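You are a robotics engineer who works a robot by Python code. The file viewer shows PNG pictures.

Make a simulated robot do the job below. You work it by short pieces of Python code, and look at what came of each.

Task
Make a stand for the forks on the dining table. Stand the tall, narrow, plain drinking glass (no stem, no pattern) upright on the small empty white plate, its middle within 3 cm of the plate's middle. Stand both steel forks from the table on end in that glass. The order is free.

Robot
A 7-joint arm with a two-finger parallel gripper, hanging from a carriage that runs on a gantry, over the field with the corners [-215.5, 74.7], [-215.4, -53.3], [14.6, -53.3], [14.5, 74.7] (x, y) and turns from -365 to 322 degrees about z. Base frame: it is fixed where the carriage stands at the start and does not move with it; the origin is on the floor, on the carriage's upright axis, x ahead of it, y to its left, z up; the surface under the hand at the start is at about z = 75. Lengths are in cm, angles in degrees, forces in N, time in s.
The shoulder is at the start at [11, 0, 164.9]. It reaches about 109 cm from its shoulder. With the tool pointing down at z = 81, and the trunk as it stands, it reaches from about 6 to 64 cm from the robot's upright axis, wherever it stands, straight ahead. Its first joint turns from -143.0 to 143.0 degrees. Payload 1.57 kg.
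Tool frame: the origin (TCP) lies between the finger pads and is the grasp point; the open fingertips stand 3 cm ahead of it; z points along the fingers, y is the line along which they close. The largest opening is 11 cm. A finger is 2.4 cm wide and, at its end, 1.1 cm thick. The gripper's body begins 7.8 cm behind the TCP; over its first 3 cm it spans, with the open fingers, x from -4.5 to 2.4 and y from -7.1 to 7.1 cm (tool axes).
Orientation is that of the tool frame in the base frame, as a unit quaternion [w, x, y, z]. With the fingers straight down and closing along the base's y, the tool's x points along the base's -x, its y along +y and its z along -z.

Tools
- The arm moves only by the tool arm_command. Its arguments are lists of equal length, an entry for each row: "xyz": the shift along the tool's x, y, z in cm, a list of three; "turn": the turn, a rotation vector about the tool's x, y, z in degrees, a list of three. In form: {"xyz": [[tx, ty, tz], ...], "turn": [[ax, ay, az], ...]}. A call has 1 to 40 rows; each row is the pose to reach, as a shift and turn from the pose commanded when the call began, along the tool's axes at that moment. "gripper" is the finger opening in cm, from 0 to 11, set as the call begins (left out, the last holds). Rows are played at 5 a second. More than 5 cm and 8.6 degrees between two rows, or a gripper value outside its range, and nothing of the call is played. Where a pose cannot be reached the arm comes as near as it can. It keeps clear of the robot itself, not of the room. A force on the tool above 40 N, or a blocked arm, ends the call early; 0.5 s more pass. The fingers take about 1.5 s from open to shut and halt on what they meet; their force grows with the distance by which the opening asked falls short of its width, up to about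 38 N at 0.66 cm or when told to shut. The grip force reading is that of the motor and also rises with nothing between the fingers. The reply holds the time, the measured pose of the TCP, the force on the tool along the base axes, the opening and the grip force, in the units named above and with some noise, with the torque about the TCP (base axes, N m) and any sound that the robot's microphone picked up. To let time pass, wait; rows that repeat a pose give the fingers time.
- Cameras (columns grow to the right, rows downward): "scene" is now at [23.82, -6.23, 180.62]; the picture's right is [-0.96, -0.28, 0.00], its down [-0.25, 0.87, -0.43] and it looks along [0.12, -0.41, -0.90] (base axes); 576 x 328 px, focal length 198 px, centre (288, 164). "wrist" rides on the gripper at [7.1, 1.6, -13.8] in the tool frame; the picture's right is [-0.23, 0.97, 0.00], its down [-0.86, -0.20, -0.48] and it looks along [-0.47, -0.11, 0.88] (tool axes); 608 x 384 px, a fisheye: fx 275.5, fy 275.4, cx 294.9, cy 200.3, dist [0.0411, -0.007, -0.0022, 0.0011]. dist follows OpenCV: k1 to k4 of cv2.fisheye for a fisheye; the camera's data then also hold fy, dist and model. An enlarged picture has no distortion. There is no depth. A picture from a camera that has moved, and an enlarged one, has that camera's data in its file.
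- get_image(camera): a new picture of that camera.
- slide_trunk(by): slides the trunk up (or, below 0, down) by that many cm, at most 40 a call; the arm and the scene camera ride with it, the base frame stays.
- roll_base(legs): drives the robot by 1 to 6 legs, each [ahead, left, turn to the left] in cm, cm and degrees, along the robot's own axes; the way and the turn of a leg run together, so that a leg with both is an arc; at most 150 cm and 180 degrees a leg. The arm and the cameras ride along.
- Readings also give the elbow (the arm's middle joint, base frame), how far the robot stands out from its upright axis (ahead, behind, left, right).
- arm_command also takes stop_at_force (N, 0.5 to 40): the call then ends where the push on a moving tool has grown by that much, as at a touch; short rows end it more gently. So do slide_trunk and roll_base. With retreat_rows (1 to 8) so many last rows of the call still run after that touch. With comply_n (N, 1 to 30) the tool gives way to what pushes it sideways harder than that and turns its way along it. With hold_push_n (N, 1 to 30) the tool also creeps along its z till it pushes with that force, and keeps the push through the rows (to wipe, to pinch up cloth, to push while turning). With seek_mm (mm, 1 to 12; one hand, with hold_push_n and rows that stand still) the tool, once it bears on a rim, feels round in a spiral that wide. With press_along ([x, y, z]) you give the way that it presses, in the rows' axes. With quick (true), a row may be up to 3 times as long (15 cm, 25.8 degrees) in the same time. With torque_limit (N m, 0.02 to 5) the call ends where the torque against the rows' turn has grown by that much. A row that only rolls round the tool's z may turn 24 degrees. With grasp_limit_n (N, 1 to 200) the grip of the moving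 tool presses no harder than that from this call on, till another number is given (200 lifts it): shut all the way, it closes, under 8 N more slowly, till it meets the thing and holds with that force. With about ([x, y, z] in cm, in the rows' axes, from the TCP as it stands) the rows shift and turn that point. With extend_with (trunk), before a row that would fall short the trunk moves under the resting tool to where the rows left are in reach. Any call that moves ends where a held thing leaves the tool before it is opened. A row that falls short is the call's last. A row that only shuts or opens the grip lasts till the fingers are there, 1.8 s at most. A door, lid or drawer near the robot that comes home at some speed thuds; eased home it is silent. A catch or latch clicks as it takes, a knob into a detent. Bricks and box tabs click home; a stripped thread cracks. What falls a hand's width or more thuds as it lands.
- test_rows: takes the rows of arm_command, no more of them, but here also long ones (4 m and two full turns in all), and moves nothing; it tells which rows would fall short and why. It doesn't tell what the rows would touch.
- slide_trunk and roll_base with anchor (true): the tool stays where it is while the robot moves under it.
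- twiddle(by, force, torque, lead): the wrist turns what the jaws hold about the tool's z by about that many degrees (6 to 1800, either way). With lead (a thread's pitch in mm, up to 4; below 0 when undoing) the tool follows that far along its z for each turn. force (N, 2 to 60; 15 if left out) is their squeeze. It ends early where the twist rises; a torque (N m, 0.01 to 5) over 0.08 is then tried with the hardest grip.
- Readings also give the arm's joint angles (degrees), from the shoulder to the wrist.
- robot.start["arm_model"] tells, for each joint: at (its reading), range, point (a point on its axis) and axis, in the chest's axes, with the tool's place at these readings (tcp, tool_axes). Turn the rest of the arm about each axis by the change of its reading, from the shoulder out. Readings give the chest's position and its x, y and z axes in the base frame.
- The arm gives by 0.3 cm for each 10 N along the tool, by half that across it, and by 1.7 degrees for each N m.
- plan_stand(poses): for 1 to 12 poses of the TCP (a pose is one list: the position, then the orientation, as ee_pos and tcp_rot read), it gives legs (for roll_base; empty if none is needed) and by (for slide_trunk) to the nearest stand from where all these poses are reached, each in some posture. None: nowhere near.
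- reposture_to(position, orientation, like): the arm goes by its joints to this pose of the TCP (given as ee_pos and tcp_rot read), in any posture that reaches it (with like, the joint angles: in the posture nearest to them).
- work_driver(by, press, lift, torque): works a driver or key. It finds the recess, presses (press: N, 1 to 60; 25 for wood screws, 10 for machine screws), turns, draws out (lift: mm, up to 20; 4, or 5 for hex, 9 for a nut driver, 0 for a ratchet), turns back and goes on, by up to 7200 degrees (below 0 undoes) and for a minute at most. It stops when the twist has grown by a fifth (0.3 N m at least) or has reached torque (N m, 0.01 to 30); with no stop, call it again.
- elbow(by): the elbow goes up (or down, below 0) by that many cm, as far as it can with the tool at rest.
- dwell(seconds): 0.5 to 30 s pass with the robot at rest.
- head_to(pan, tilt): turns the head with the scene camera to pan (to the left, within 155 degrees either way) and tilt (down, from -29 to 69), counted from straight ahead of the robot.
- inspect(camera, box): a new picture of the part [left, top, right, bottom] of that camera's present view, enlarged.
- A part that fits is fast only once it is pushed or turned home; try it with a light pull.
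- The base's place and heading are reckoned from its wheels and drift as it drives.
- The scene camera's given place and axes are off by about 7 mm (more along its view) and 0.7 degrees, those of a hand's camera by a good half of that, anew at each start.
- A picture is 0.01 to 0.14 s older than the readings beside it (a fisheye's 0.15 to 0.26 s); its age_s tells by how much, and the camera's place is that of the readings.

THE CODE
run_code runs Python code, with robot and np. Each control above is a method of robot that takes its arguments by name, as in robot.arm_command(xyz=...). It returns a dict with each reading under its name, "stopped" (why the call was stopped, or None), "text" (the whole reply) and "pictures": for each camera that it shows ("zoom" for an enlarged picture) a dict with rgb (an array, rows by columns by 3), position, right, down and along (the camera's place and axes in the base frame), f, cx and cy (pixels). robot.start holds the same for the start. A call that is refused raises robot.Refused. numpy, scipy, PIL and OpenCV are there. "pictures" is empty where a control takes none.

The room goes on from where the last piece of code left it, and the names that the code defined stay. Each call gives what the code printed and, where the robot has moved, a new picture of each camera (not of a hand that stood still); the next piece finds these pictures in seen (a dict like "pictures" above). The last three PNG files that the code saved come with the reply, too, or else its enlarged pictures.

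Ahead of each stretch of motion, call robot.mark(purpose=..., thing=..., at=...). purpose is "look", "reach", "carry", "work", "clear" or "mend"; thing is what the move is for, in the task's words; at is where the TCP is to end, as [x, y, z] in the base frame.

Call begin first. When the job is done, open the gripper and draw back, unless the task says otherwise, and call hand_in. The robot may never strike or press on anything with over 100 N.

Request:
begin()

```text
The code runs in /workdir/runs/start0.
t: 0.0
ee_pos: [15.32, -63.29, 116.6]
tcp_rot: [0.0, 0.001, 1.0, 0.0]
force: [0.7, -0.2, 1.0]
ft_torque: [-0.02, -0.01, 0.0]
opening: 10.98
grasp_force: 0.0
joint angles: [43.4, 32.0, 29.0, -1.5, -5.1, -29.0, -101.0]
elbow: [19.34, -42.68, 149.41]
trunk travel left (down, up): [-50.2, 9.3]
robot x, y, heading: [-0.3, 0.42, -0.1]
stands out: [33.2, 14.0, 10.7, 70.4]
chest position: [-0.1, -0.13, 156.44]
chest axes: [[1.0, 0.0, 0.0], [0.0, 1.0, 0.0], [0.0, 0.0, 1.0]]
head pan, tilt: [-73.8, 64.4]
at 0 s; pictures: scene, wrist
```

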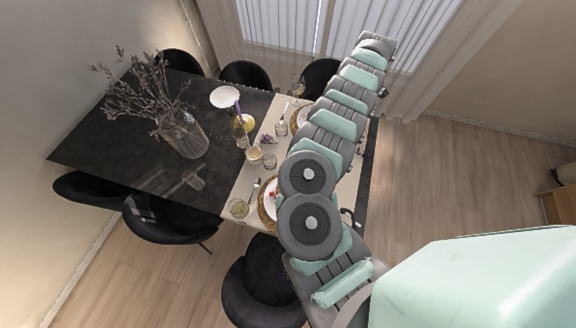

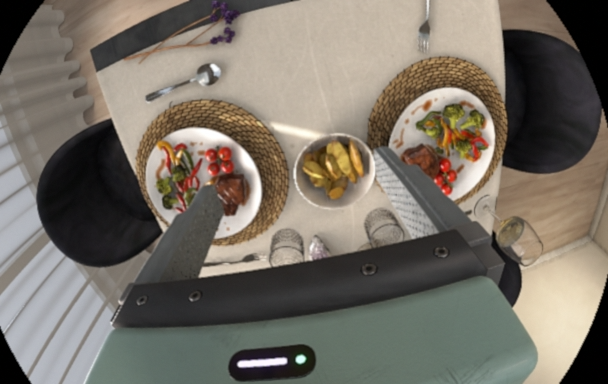

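```python
from PIL import Image
import json
s=robot.start
for k,v in s.items():
    if k not in('pictures',): print(k,v)
for c,p in s['pictures'].items():
    print(c,{k:v for k,v in p.items() if k!='rgb'})
r=robot.inspect(camera='scene',box=[190,70,330,230])
print({k:v for k,v in r['pictures']['zoom'].items() if k!='rgb'}, r['pictures']['zoom']['rgb'].shape)
r=robot.inspect(camera='wrist',box=[100,0,340,200])
r=robot.inspect(camera='wrist',box=[300,0,560,280])
```

```text
stopped None
text t: 0.0
ee_pos: [15.32, -63.29, 116.6]
tcp_rot: [0.0, 0.001, 1.0, 0.0]
force: [0.7, -0.2, 1.0]
ft_torque: [-0.02, -0.01, 0.0]
opening: 10.98
grasp_force: 0.0
joint angles: [43.4, 32.0, 29.0, -1.5, -5.1, -29.0, -101.0]
elbow: [19.34, -42.68, 149.41]
trunk travel left (down, up): [-50.2, 9.3]
robot x, y, heading: [-0.3, 0.42, -0.1]
stands out: [33.2, 14.0, 10.7, 70.4]
chest position: [-0.1, -0.13, 156.44]
chest axes: [[1.0, 0.0, 0.0], [0.0, 1.0, 0.0], [0.0, 0.0, 1.0]]
head pan, tilt: [-73.8, 64.4]
t 0.0
ee_pos [15.32, -63.29, 116.6]
tcp_rot [0.0, 0.001, 1.0, 0.0]
force [0.7, -0.2, 1.0]
ft_torque [-0.02, -0.01, 0.0]
opening 10.98
grasp_force 0.0
joint angles [43.4, 32.0, 29.0, -1.5, -5.1, -29.0, -101.0]
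elbow [19.34, -42.68, 149.41]
trunk travel left (down, up) [-50.2, 9.3]
robot x, y, heading [-0.3, 0.42, -0.1]
stands out [33.2, 14.0, 10.7, 70.4]
chest position [-0.1, -0.13, 156.44]
chest axes [[1.0, 0.0, 0.0], [0.0, 1.0, 0.0], [0.0, 0.0, 1.0]]
head pan, tilt [-73.8, 64.4]
arm_model {'at': [43.44, 31.99, 28.96, -1.54, -5.06, -29.01, -100.98], 'range': [[-141.0, 141.0], [-24.0, 37.0], [-36.0, 36.0], [-17.0, 37.0], [-164.0, 164.0], [-39.0, 39.0], [-172.0, 172.0]], 'point': [[11.0, 0.0, 8.5], [17.76, -6.4, -8.38], [24.41, -17.04, -7.11], [19.31, -42.58, -6.72], [18.08, -48.97, -7.06], [15.31, -63.29, -16.51], [15.31, -63.29, -22.51]], 'axis': [[0.0, 0.0, -1.0], [-2.0627, -2.1784, 0.0], [0.1511, -0.1431, -1.9891], [-3.9084, 0.7746, -0.3526], [-0.1896, -0.9805, -0.0519], [-2.9454, 0.5697, -0.0003], [0.0001, 0.0003, -1.0]], 'slides': [False, False, False, False, False, False, False], 'tcp': [15.31, -63.28, -39.81], 'tool_axes': [[-1.0, -0.0005, -0.0001], [-0.0005, 1.0, 0.0003], [0.0001, 0.0003, -1.0]]}
scene {'position': array([ 23.82,  -6.23, 180.62]), 'right': array([-0.9602, -0.2792,  0.    ]), 'down': array([-0.2518,  0.866 , -0.4321]), 'along': array([ 0.1206, -0.4149, -0.9018]), 'f': 197.5, 'cx': 288.0, 'cy': 164.0, 'age_s': 0.026}
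wrist {'position': array([  8.28, -61.68, 130.33]), 'right': array([ 0.2264,  0.9741, -0.    ]), 'down': array([ 0.8553, -0.1988,  0.4784]), 'along': array([ 0.4659, -0.1084, -0.8781]), 'f': 275.5, 'cx': 294.9, 'cy': 200.3, 'fy': 275.4, 'dist': array([ 0.0411, -0.007 , -0.0022,  0.0011]), 'model': 'fisheye', 'age_s': 0.19}
{'position': array([ 23.82,  -6.23, 180.62]), 'right': array([-0.9602, -0.2792,  0.    ]), 'down': array([-0.2518,  0.866 , -0.4321]), 'along': array([ 0.1206, -0.4149, -0.9018]), 'f': 404.8, 'cx': 345.4, 'cy': 192.7, 'age_s': 0.026} (328, 576, 3)
at 0 s; pictures: 002_zoom.png, 003_zoom.png, 004_zoom.png
```

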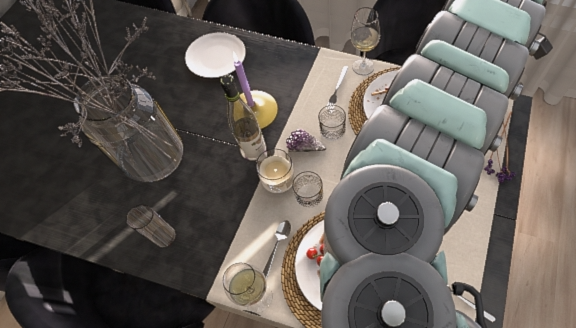

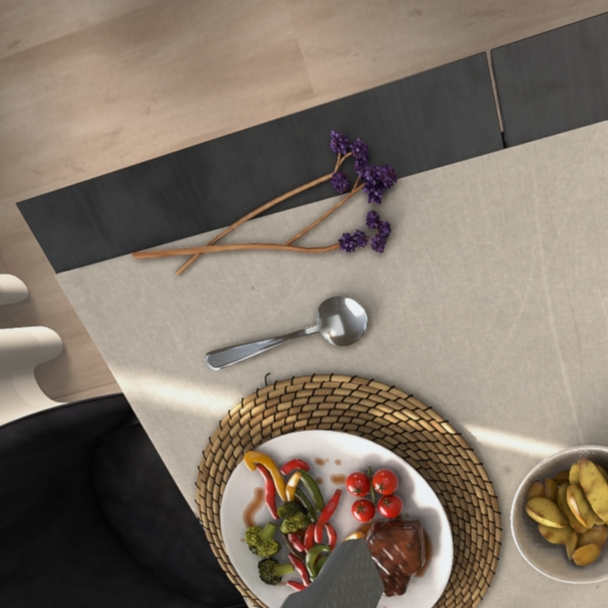

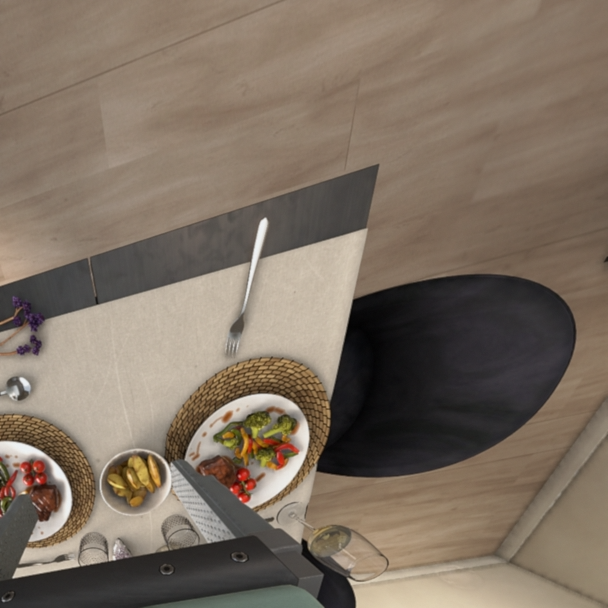

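```python
import cv2
from scipy.spatial.transform import Rotation as Rot
def ray(p,u,v):
    if p.get('model')=='fisheye':
        K=np.array([[p['f'],0,p['cx']],[0,p['fy'],p['cy']],[0,0,1]])
        x,y=cv2.fisheye.undistortPoints(np.array([[[u,v]]],float),K,np.array(p['dist']))[0,0]
    else:
        x=(u-p['cx'])/p['f']; y=(v-p['cy'])/p.get('fy',p['f'])
    d=np.array(p['right'])*x+np.array(p['down'])*y+np.array(p['along'])
    return np.array(p['position']),d/np.linalg.norm(d)
def onz(p,u,v,z=75):
    o,d=ray(p,u,v); return o+d*(z-o[2])/d[2]
def proj(p,X):
    X=np.atleast_2d(np.array(X,float))-p['position']
    c=np.stack([X@p['right'],X@p['down'],X@p['along']],1)
    if p.get('model')=='fisheye':
        r=np.hypot(c[:,0],c[:,1]); th=np.arctan2(r,c[:,2]); k=p['dist']
        td=th*(1+k[0]*th**2+k[1]*th**4+k[2]*th**6+k[3]*th**8)
        return np.stack([p['cx']+p['f']*td*c[:,0]/r,p['cy']+p['fy']*td*c[:,1]/r],1)
    return np.stack([p['cx']+p['f']*c[:,0]/c[:,2],p['cy']+p.get('fy',p['f'])*c[:,1]/c[:,2]],1)
def tri(*obs):
    A=np.zeros((3,3));b=np.zeros(3);L=[]
    for p,u,v in obs:
        o,d=ray(p,u,v);M=np.eye(3)-np.outer(d,d);A+=M;b+=M@o;L.append((o,M))
    X=np.linalg.solve(A,b)
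    return X,[round(float(np.linalg.norm(M@(X-o))),2) for o,M in L]
def zoom(cam,box,name=None,scale=2):
    p=robot.inspect(camera=cam,box=box)['pictures']['zoom']
    if name:
        im=Image.fromarray(p['rgb']); im=im.resize((int(im.width*scale),int(im.height*scale)),Image.LANCZOS); im.save(name)
    return p
S0=s['pictures']['scene'];W0=s['pictures']['wrist']
zg=zoom('scene',[160,155,240,205],'a.png')
zp=zoom('scene',[200,75,295,130],'b.png')
zm=zoom('scene',[220,110,320,180],'c.png')
for z in(zg,zp,zm): print(z['f'],z['cx'],z['cy'])
```

```text
1295.3 865.3 59.0
1177.6 529.5 530.8
925.2 372.3 253.0
at 0 s; pictures: a.png, b.png, c.png
```

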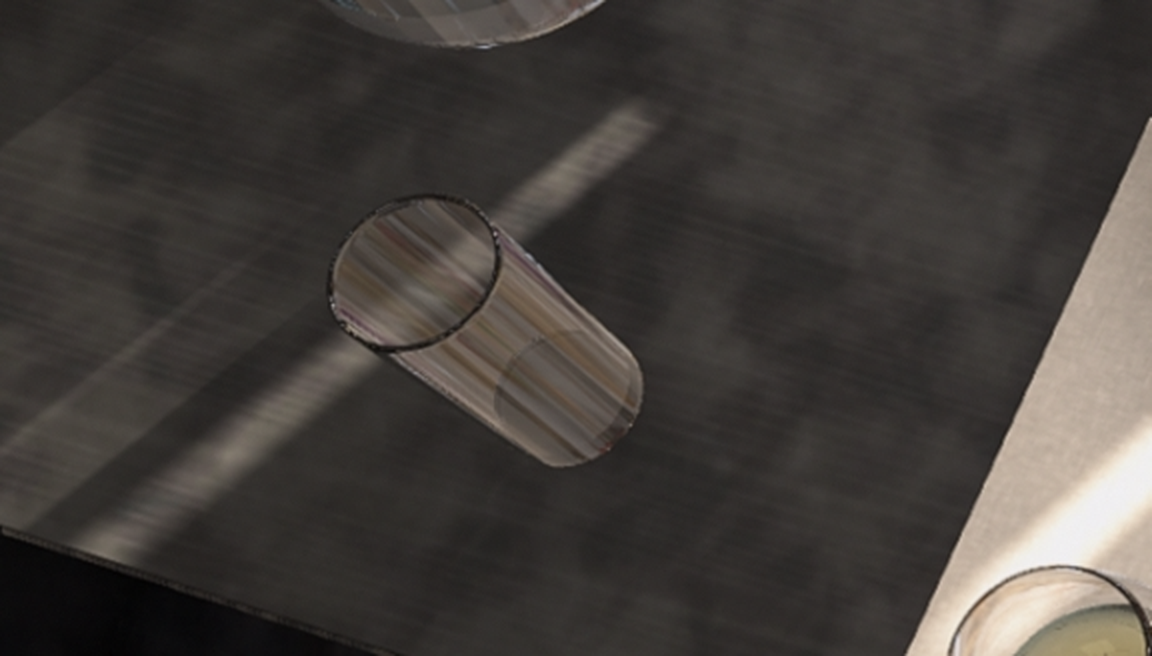

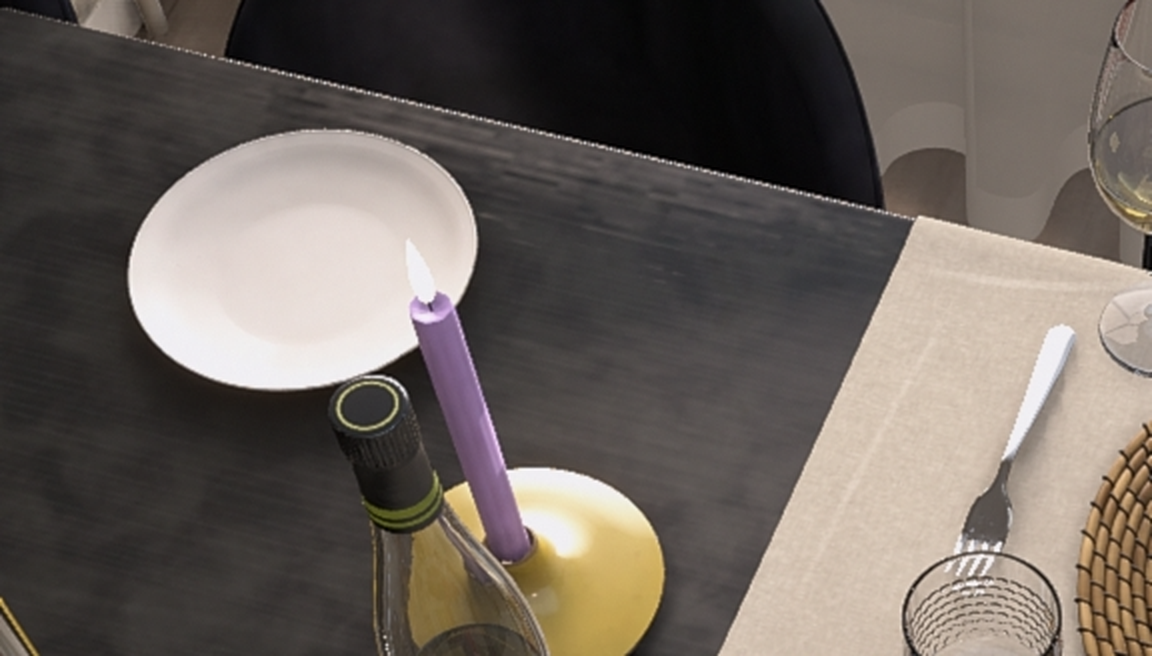

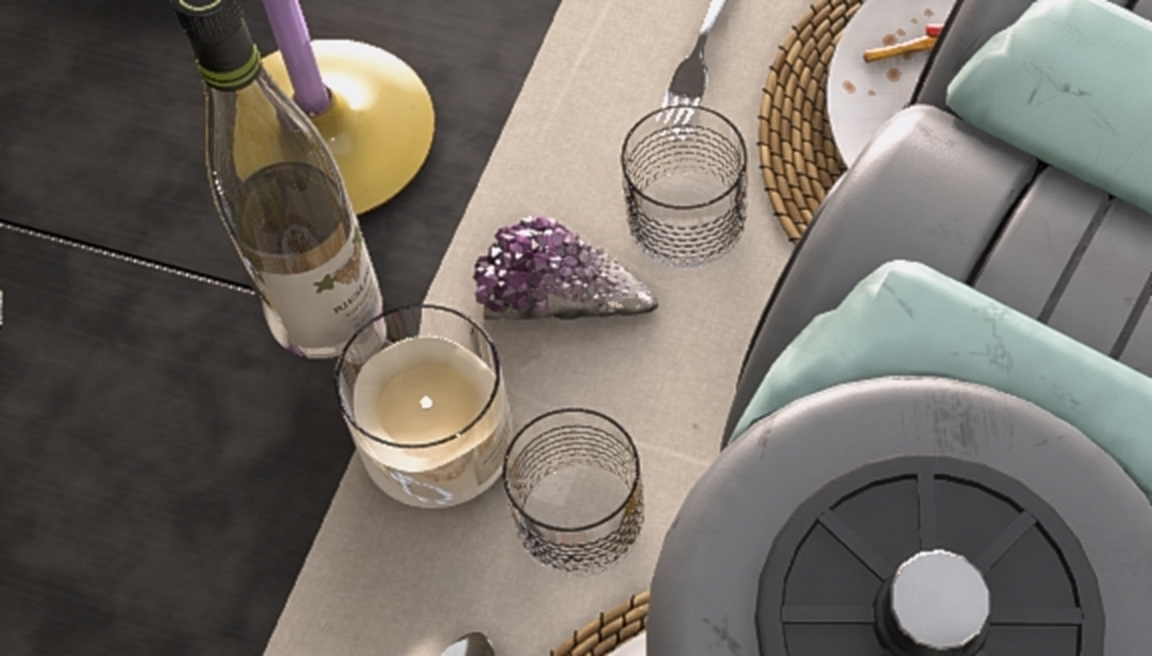

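```python
np.set_printoptions(precision=2,suppress=True,linewidth=150)
def P2(p,u,v,z=75): return onz(p,u/2,v/2,z)
print('glass bottom',P2(zg,570,398))
for h in (85,87,89,90,91): print(h,'top',P2(zg,414,272,h),P2(zg,329,288,h),P2(zg,499,255,h))
print('plate',[P2(zp,u,v,77) for u,v in[(302,260),(129,270),(477,240),(320,129),(290,389)]])
print('candle base',P2(zp,530,575,76), 'top',[P2(zp,430,305,h) for h in(95,100,105,110)])
print('bottle base',P2(zm,325,315,75), 'top',[P2(zp,368,405,h) for h in(100,105,110)])
print('fork2',P2(zp,1065,327,75.5),P2(zp,965,590,75.5))
print('tumbler',P2(zm,686,215),P2(zm,578,520),'candle glass',P2(zm,435,445))
print('wine glass',P2(zp,1150,328))
print('table corners',[onz(S0,u,v) for u,v in[(47,159),(140,61),(221,215),(378,117),(360,236)]])
print('fork1',onz(W0,423,52),onz(W0,428,0))
zv=zoom('scene',[80,35,250,175],'a.png')
zf=zoom('scene',[320,170,400,250],'b.png')
zw=zoom('wrist',[170,200,420,300],'c.png',1.5)
```

```text
glass bottom [ 82.12 -28.08  75.  ]
85 top [ 85.02 -29.07  85.  ] [ 87.92 -27.51  85.  ] [ 82.12 -30.67  85.  ]
87 top [ 83.74 -28.59  87.  ] [ 86.58 -27.07  87.  ] [ 80.9  -30.16  87.  ]
89 top [ 82.46 -28.11  89.  ] [ 85.24 -26.62  89.  ] [ 79.68 -29.65  89.  ]
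90 top [ 81.82 -27.87  90.  ] [ 84.57 -26.4   90.  ] [ 79.07 -29.4   90.  ]
91 top [ 81.18 -27.64  91.  ] [ 83.9  -26.18  91.  ] [ 78.46 -29.14  91.  ]
plate [array([ 94.52, -91.34,  77.  ]), array([103.86, -87.82,  77.  ]), array([ 85.31, -95.63,  77.  ]), array([  97.79, -101.27,   77.  ]), array([ 91.18, -82.25,  77.  ])]
candle base [ 73.82 -74.62  76.  ] top [array([ 75.21, -75.64,  95.  ]), array([ 72.21, -71.59, 100.  ]), array([ 69.21, -67.53, 105.  ]), array([ 66.2 , -63.48, 110.  ])]
bottle base [ 68.71 -60.57  75.  ] top [array([ 72.58, -65.5 , 100.  ]), array([ 69.55, -61.82, 105.  ]), array([ 66.53, -58.15, 110.  ])]
fork2 [  50.78 -100.21   75.5 ] [ 50.81 -80.65  75.5 ]
tumbler [ 47.96 -74.91  75.  ] [ 47.76 -50.95  75.  ] candle glass [ 58.28 -53.44  75.  ]
wine glass [  46.11 -101.97   75.  ]
table corners [array([177.79, -17.63,  75.  ]), array([ 175.5 , -108.86,   75.  ]), array([ 63.56, -16.29,  75.  ]), array([ -10.16, -105.14,   75.  ]), array([ -8.21, -26.27,  75.  ])]
fork1 [ 10.45 -35.81  75.  ] [ -0.2 -32.8  75. ]
at 0 s; pictures: a.png, b.png, c.png
```

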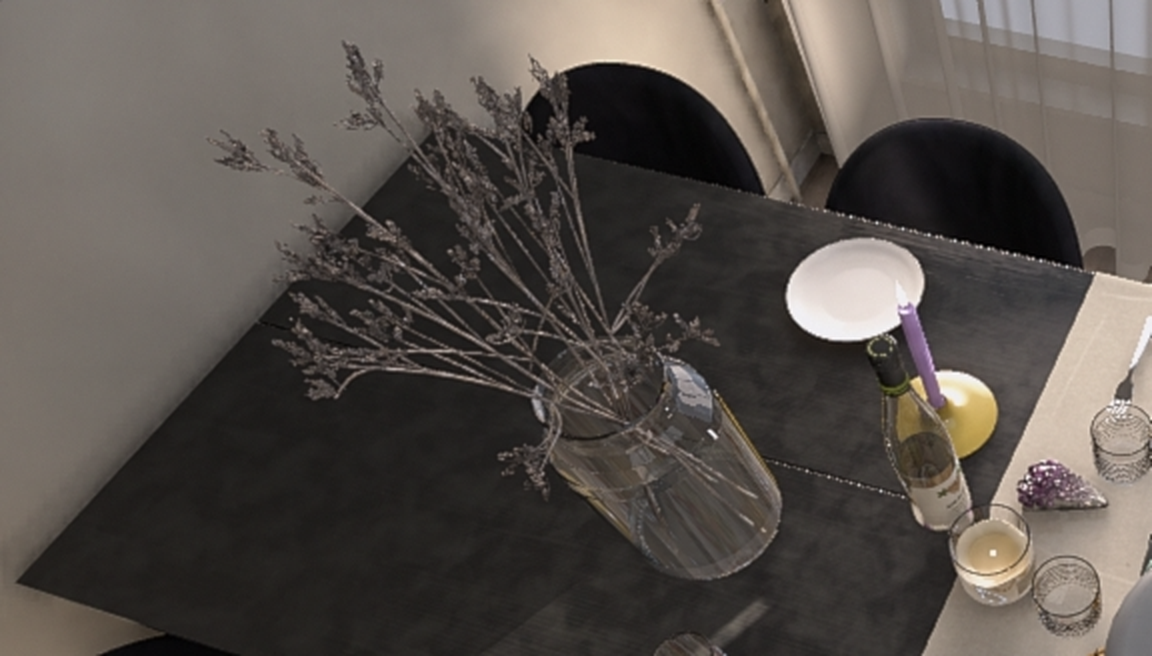

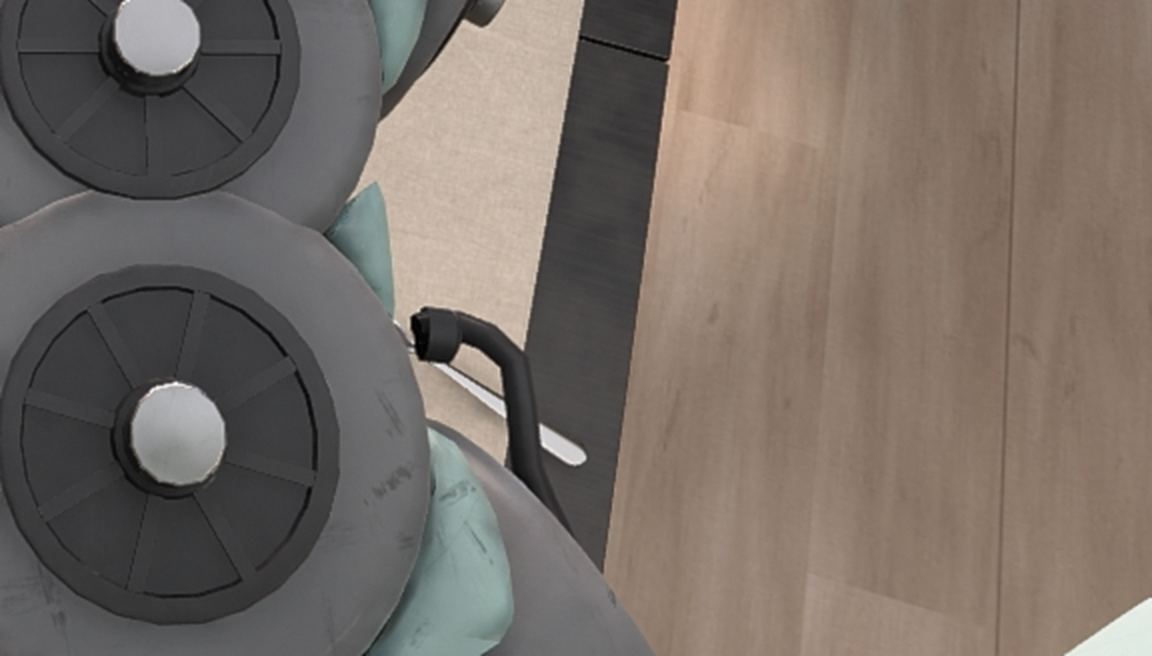

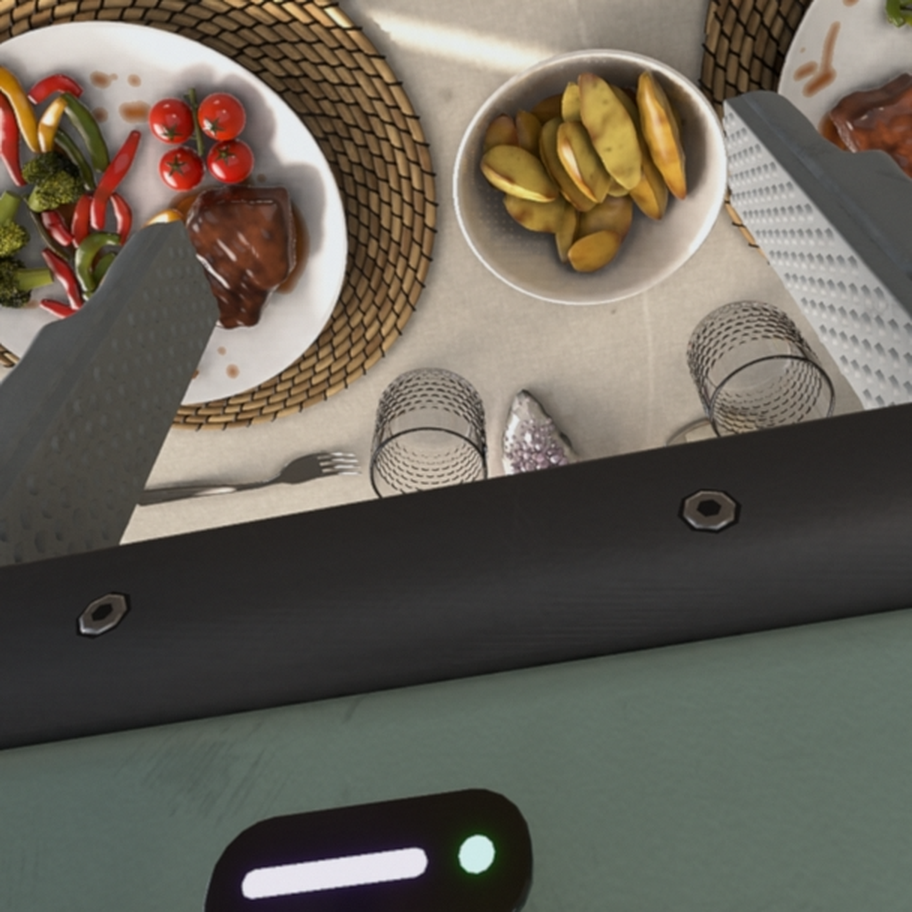

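```python
zf1=zoom('wrist',[385,0,465,60],'a.png',1.5)
print({k:v for k,v in zf1.items() if k!='rgb'})
zf2=zoom('scene',[265,72,320,140],'b.png',2)
zfi=zoom('wrist',[350,130,480,250],'c.png',1.5)
print({k:v for k,v in zfi.items() if k!='rgb'})
```

```text
{'position': array([  8.28, -61.68, 130.33]), 'right': array([ 0.23,  0.97, -0.  ]), 'down': array([ 0.86, -0.2 ,  0.48]), 'along': array([ 0.47, -0.11, -0.88]), 'f': 1230.0, 'cx': -452.2, 'cy': 1280.4, 'age_s': 0.19}
{'position': array([  8.28, -61.68, 130.33]), 'right': array([ 0.23,  0.97, -0.  ]), 'down': array([ 0.86, -0.2 ,  0.48]), 'along': array([ 0.47, -0.11, -0.88]), 'f': 1023.9, 'cx': -207.6, 'cy': 350.6, 'age_s': 0.19}
at 0 s; pictures: a.png, b.png, c.png
```

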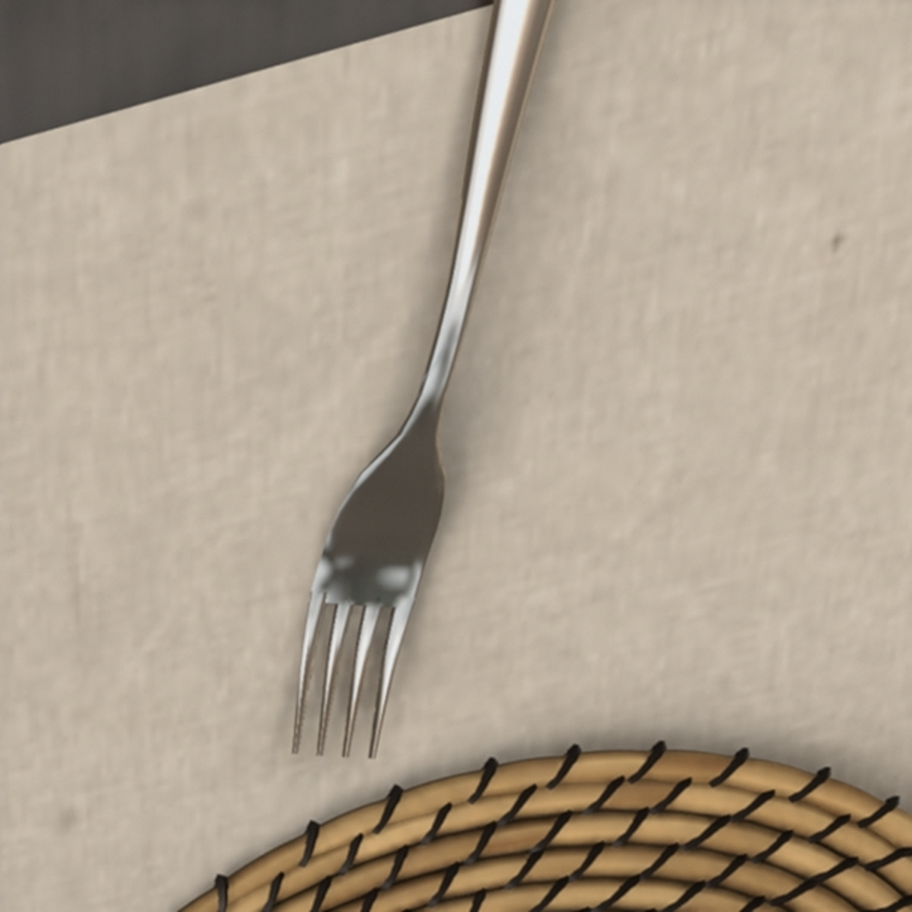

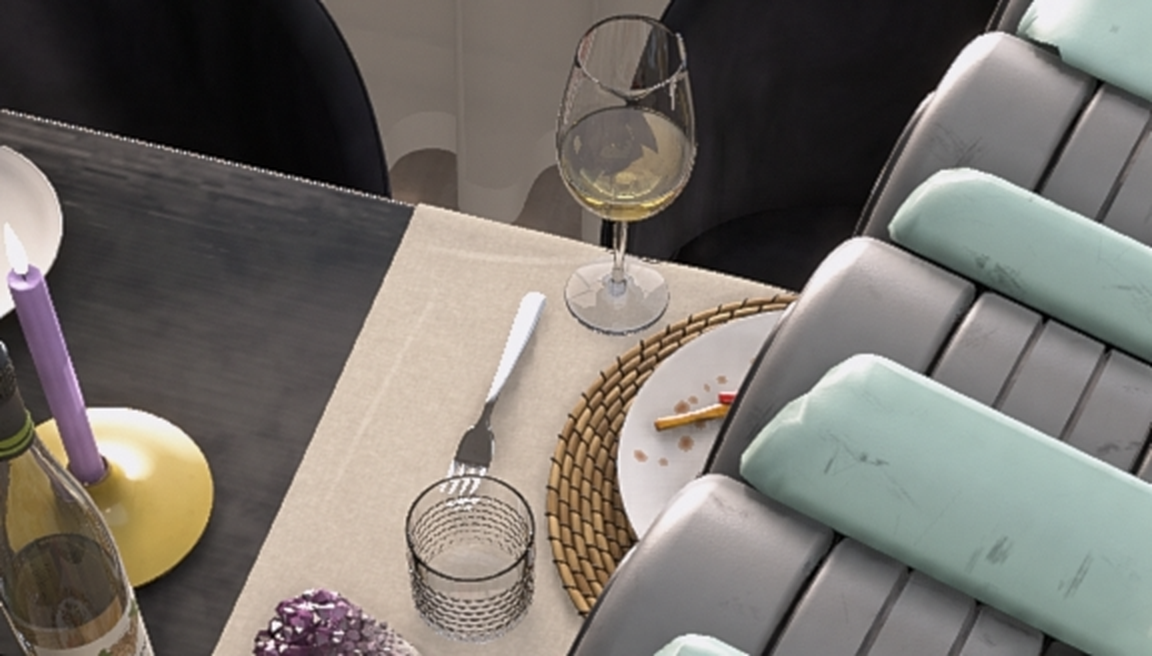

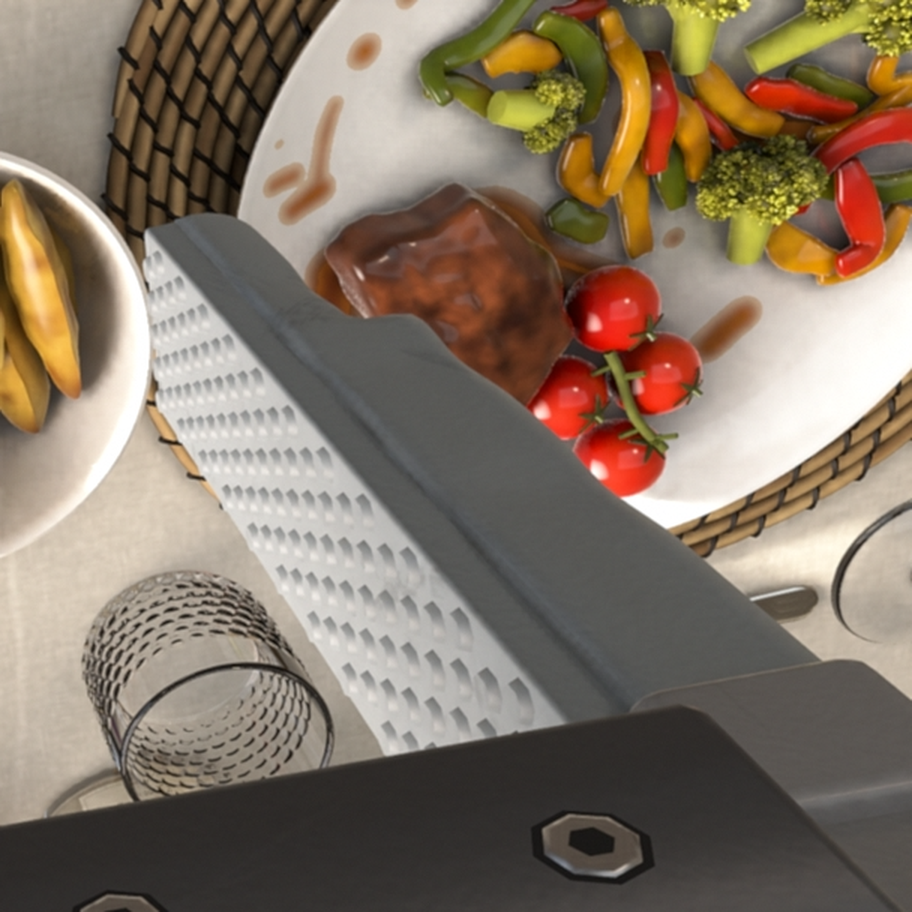

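```python
def Rq(q): return Rot.from_quat([q[1],q[2],q[3],q[0]]).as_matrix()
def qR(R):
    q=Rot.from_matrix(R).as_quat(); return [q[3],q[0],q[1],q[2]]
R0=Rq(s['tcp_rot']);p0=np.array(s['ee_pos'])
for u,v in[(146,232),(146,330),(160,410),(230,520),(385,755),(565,722),(350,470),(230,335)]:
    o,d=ray(zfi,u/1.5,v/1.5); o=R0.T@(o-p0); d=R0.T@d
    print('pad',o+d*(5.5-o[1])/d[1])
print('fork1')
for u,v,z in[(335,757,76),(362,603,75.3),(312,598,75.3),(412,606,75.3),(428,405,76.3),(445,345,76.8),(466,265,76.8),(524,0,76),(493,5,76),(553,5,76),(433,345,76.8),(460,345,76.8)]:
    print(onz(zf1,u/1.5,v/1.5,z))
print('handle end scene',P2(zf,583,462,75.2),P2(zf,440,368,76.5))
print('wine glass',P2(zf2,617,297),[P2(zf2,630,55,h) for h in (93,95,97)],P2(zf2,557,150,88),P2(zf2,695,155,88))
print('tumbler',P2(zf2,473,590),[P2(zf2,470,527,h) for h in (82,83,84)],P2(zf2,406,527,83),P2(zf2,535,527,83))
print('fork2',[P2(zf2,u,v,z) for u,v,z in [(536,293,75.2),(491,402,76.7),(482,425,76.2),(470,465,75.3),(457,503,76)]])
print('vase',P2(zv,708,515),[P2(zv,603,390,h) for h in (100,105,110)],P2(zv,780,500))
# arm model
def rx(a): return Rot.from_euler('x',a,degrees=True).as_matrix()
def ry(a): return Rot.from_euler('y',a,degrees=True).as_matrix()
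def rz(a): return Rot.from_euler('z',a,degrees=True).as_matrix()
def _r(ax,a):
    c,s_=np.cos(np.radians(a)),np.sin(np.radians(a))
    return np.array([[1,0,0],[0,c,-s_],[0,s_,c]]) if ax==0 else np.array([[c,0,s_],[0,1,0],[-s_,0,c]]) if ax==1 else np.array([[c,-s_,0],[s_,c,0],[0,0,1]])
def fk0(q):
    # local x along the arm
    R=_r(2,-q[0])@_r(1,90); p=np.array([11,0,8.5]); pts=[p.copy()]
    def adv(l):
        nonlocal p; p=p+R[:,0]*l; pts.append(p.copy())
    adv(8.5)
    for i in range(3): R=R@_r(1,-q[1]); adv(6.5)
    for i in range(2): R=R@_r(2,-q[2]); adv(6.5)
    for i in range(4): R=R@_r(1,-q[3]); adv(6.5)
    R=R@_r(0,q[4]); adv(6)
    for i in range(3): R=R@_r(1,-q[5]); adv(6.5 if i<2 else 6)
    R=R@_r(0,q[6]); adv(17.3)
    return p,R,np.array(pts)
am=s['arm_model']
p,R,pts=fk0(am['at']); print(p,am['tcp']); print(pts); 
Rt=R.T@np.array(am['tool_axes']).T; print(Rt)
```

```text
pad [0.51 5.5  3.44]
pad [-0.92  5.5   3.9 ]
pad [-1.85  5.5   3.55]
pad [-1.89  5.5   0.78]
pad [-1.86  5.5  -3.4 ]
pad [ 0.56  5.5  -6.2 ]
pad [ 0.54  5.5  -2.78]
pad [0.47 5.5  0.32]
fork1
[ 10.62 -36.26  76.  ]
[  7.5  -35.39  75.3 ]
[  7.12 -36.58  75.3 ]
[  7.84 -34.19  75.3 ]
[  3.99 -34.52  76.3 ]
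[  3.01 -34.45  76.8 ]
[  1.68 -34.08  76.8 ]
[ -2.65 -32.73  76.  ]
[ -2.72 -33.37  76.  ]
[ -2.43 -32.12  76.  ]
[  2.95 -34.72  76.8 ]
[  3.09 -34.12  76.8 ]
handle end scene [ -7.98 -31.06  75.2 ] [  1.85 -33.99  76.5 ]
wine glass [  45.3  -101.93   75.  ] [array([  46.13, -105.49,   93.  ]), array([  45.62, -103.23,   95.  ]), array([  45.11, -100.96,   97.  ])] [  49.77 -101.28   88.  ] [  40.89 -103.4    88.  ]
tumbler [ 47.87 -74.78  75.  ] [array([ 47.85, -74.74,  82.  ]), array([ 47.61, -74.05,  83.  ]), array([ 47.36, -73.35,  84.  ])] [ 51.45 -72.93  83.  ] [ 43.71 -75.18  83.  ]
fork2 [array([  50.96, -100.48,   75.2 ]), array([ 50.83, -88.87,  76.7 ]), array([ 50.98, -87.18,  76.2 ]), array([ 51.  , -84.35,  75.3 ]), array([ 50.73, -80.55,  76.  ])]
vase [ 98.26 -50.99  75.  ] [array([ 99.16, -51.46, 100.  ]), array([ 94.48, -48.66, 105.  ]), array([ 89.81, -45.85, 110.  ])] [ 90.12 -55.79  75.  ]
[ 15.27 -63.25 -39.78] [15.31, -63.28, -39.81]
[[ 11.     0.     8.5 ]
 [ 11.    -0.     0.  ]
 [ 13.5   -2.37  -5.51]
 [ 17.74  -6.38  -8.36]
 [ 22.44 -10.83  -7.69]
 [ 24.38 -17.    -7.1 ]
 [ 23.08 -23.36  -6.74]
 [ 21.8  -29.73  -6.55]
 [ 20.54 -36.11  -6.54]
 [ 19.29 -42.49  -6.7 ]
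 [ 18.05 -48.86  -7.04]
 [ 16.92 -54.74  -7.35]
 [ 15.87 -60.15 -10.79]
 [ 15.27 -63.25 -16.48]
 [ 15.27 -63.25 -22.48]
 [ 15.27 -63.25 -39.78]]
[[ 0. -0.  1.]
 [-0.  1.  0.]
 [-1. -0.  0.]]
at 0 s; pictures: none, as the robot has not moved
```

```python
robot.mark(purpose='look',thing='the room over the glass and the plate',at=s['ee_pos'])
r=robot.head_to(pan=-20,tilt=45)
print(r['text'])
S1=robot.get_image(camera='scene')['pictures']['scene']
print({k:v for k,v in S1.items() if k!='rgb'})
Image.fromarray(S1['rgb']).resize((1152,656),Image.LANCZOS).save('a.png')
zfl=zoom('wrist',[130,170,250,290],'b.png',1.5)
```

```text
t: 1.6
ee_pos: [15.32, -63.29, 116.59]
tcp_rot: [0.0, 0.001, 1.0, 0.0]
force: [0.6, -0.2, 0.4]
ft_torque: [0.04, 0.0, 0.0]
opening: 10.98
grasp_force: 0.1
joint angles: [43.4, 32.0, 29.0, -1.5, -5.1, -29.0, -101.0]
elbow: [19.34, -42.68, 149.41]
trunk travel left (down, up): [-50.2, 9.3]
robot x, y, heading: [-0.3, 0.42, -0.1]
stands out: [34.6, 14.0, 10.7, 70.4]
chest position: [-0.1, -0.13, 156.44]
chest axes: [[1.0, 0.0, 0.0], [0.0, 1.0, 0.0], [0.0, 0.0, 1.0]]
head pan, tilt: [-20.1, 45.0]
{'position': array([ 30.18,  -2.99, 183.22]), 'right': array([-0.34, -0.94,  0.  ]), 'down': array([-0.66,  0.24, -0.71]), 'along': array([ 0.66, -0.24, -0.71]), 'f': 197.5, 'cx': 288.0, 'cy': 164.0, 'age_s': 0.021}
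at 2 s; pictures: scene, wrist, a.png, b.png
```

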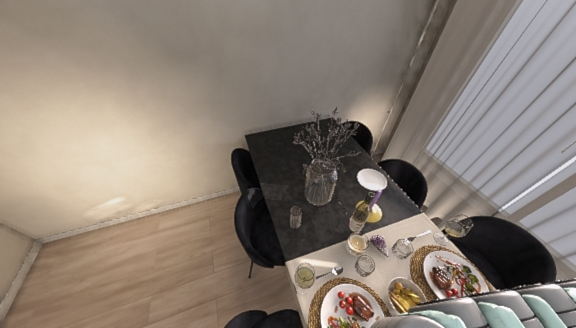

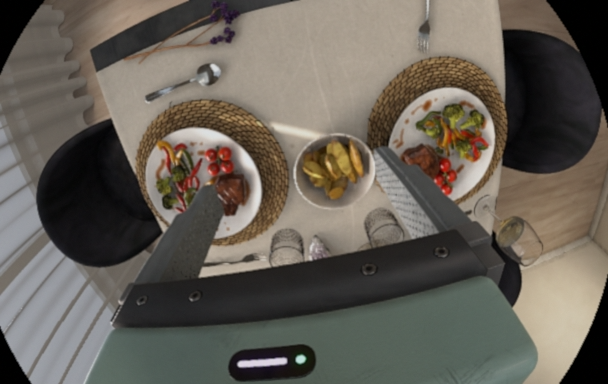

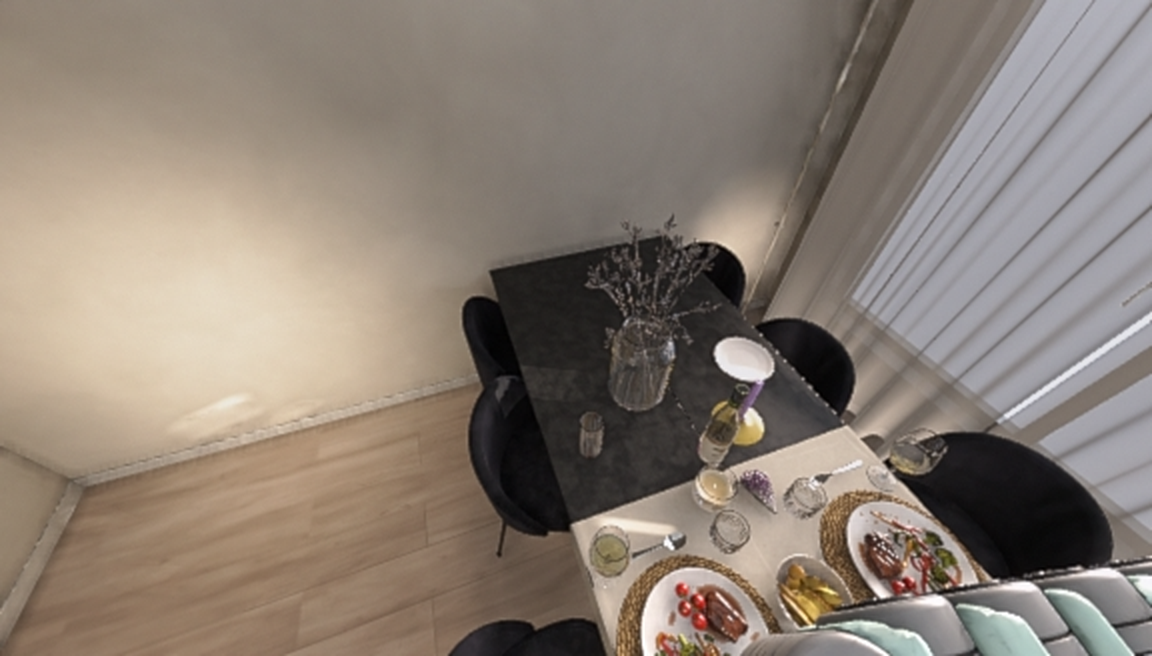

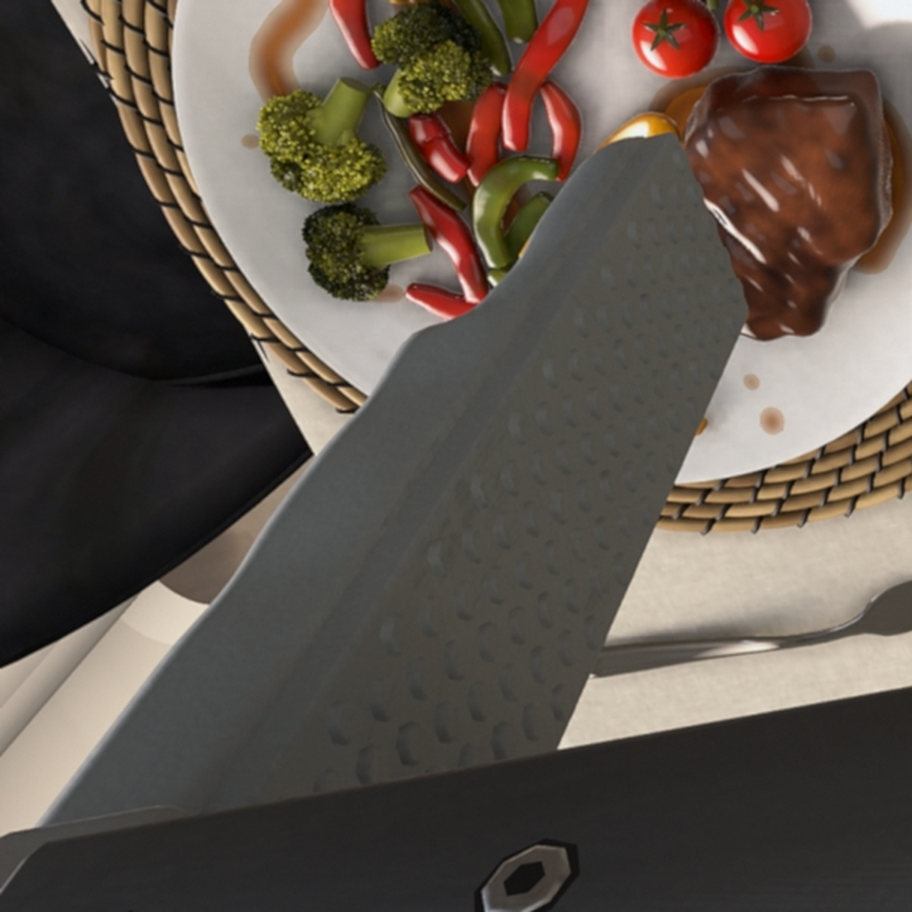

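```python
def toolray(p,u,v,R,pos):
    o,d=ray(p,u,v); return R.T@(o-pos),R.T@d
for (a,b) in [((146,232),(675,135)),((160,410),(747,315))]:
    o,d1=toolray(zfi,a[0]/1.5,a[1]/1.5,R0,p0); o,d2=toolray(zfl,b[0]/1.5,b[1]/1.5,R0,p0)
    t=np.linalg.lstsq(np.stack([d1,-d2],1),np.array([0,10.98,0]),rcond=None)[0]
    print(o,o+d1*t[0],o+d2*t[1])
zv1=zoom('scene',[275,100,395,215],'a.png')
zg1=zoom('scene',[270,200,345,295],'b.png')
```

```text
[  7.04   1.61 -13.73] [0.69 5.4  2.95] [ 0.65 -5.58  2.94]
[  7.04   1.61 -13.73] [-1.55  5.38  2.97] [-1.64 -5.6   2.92]
at 2 s; pictures: a.png, b.png
```

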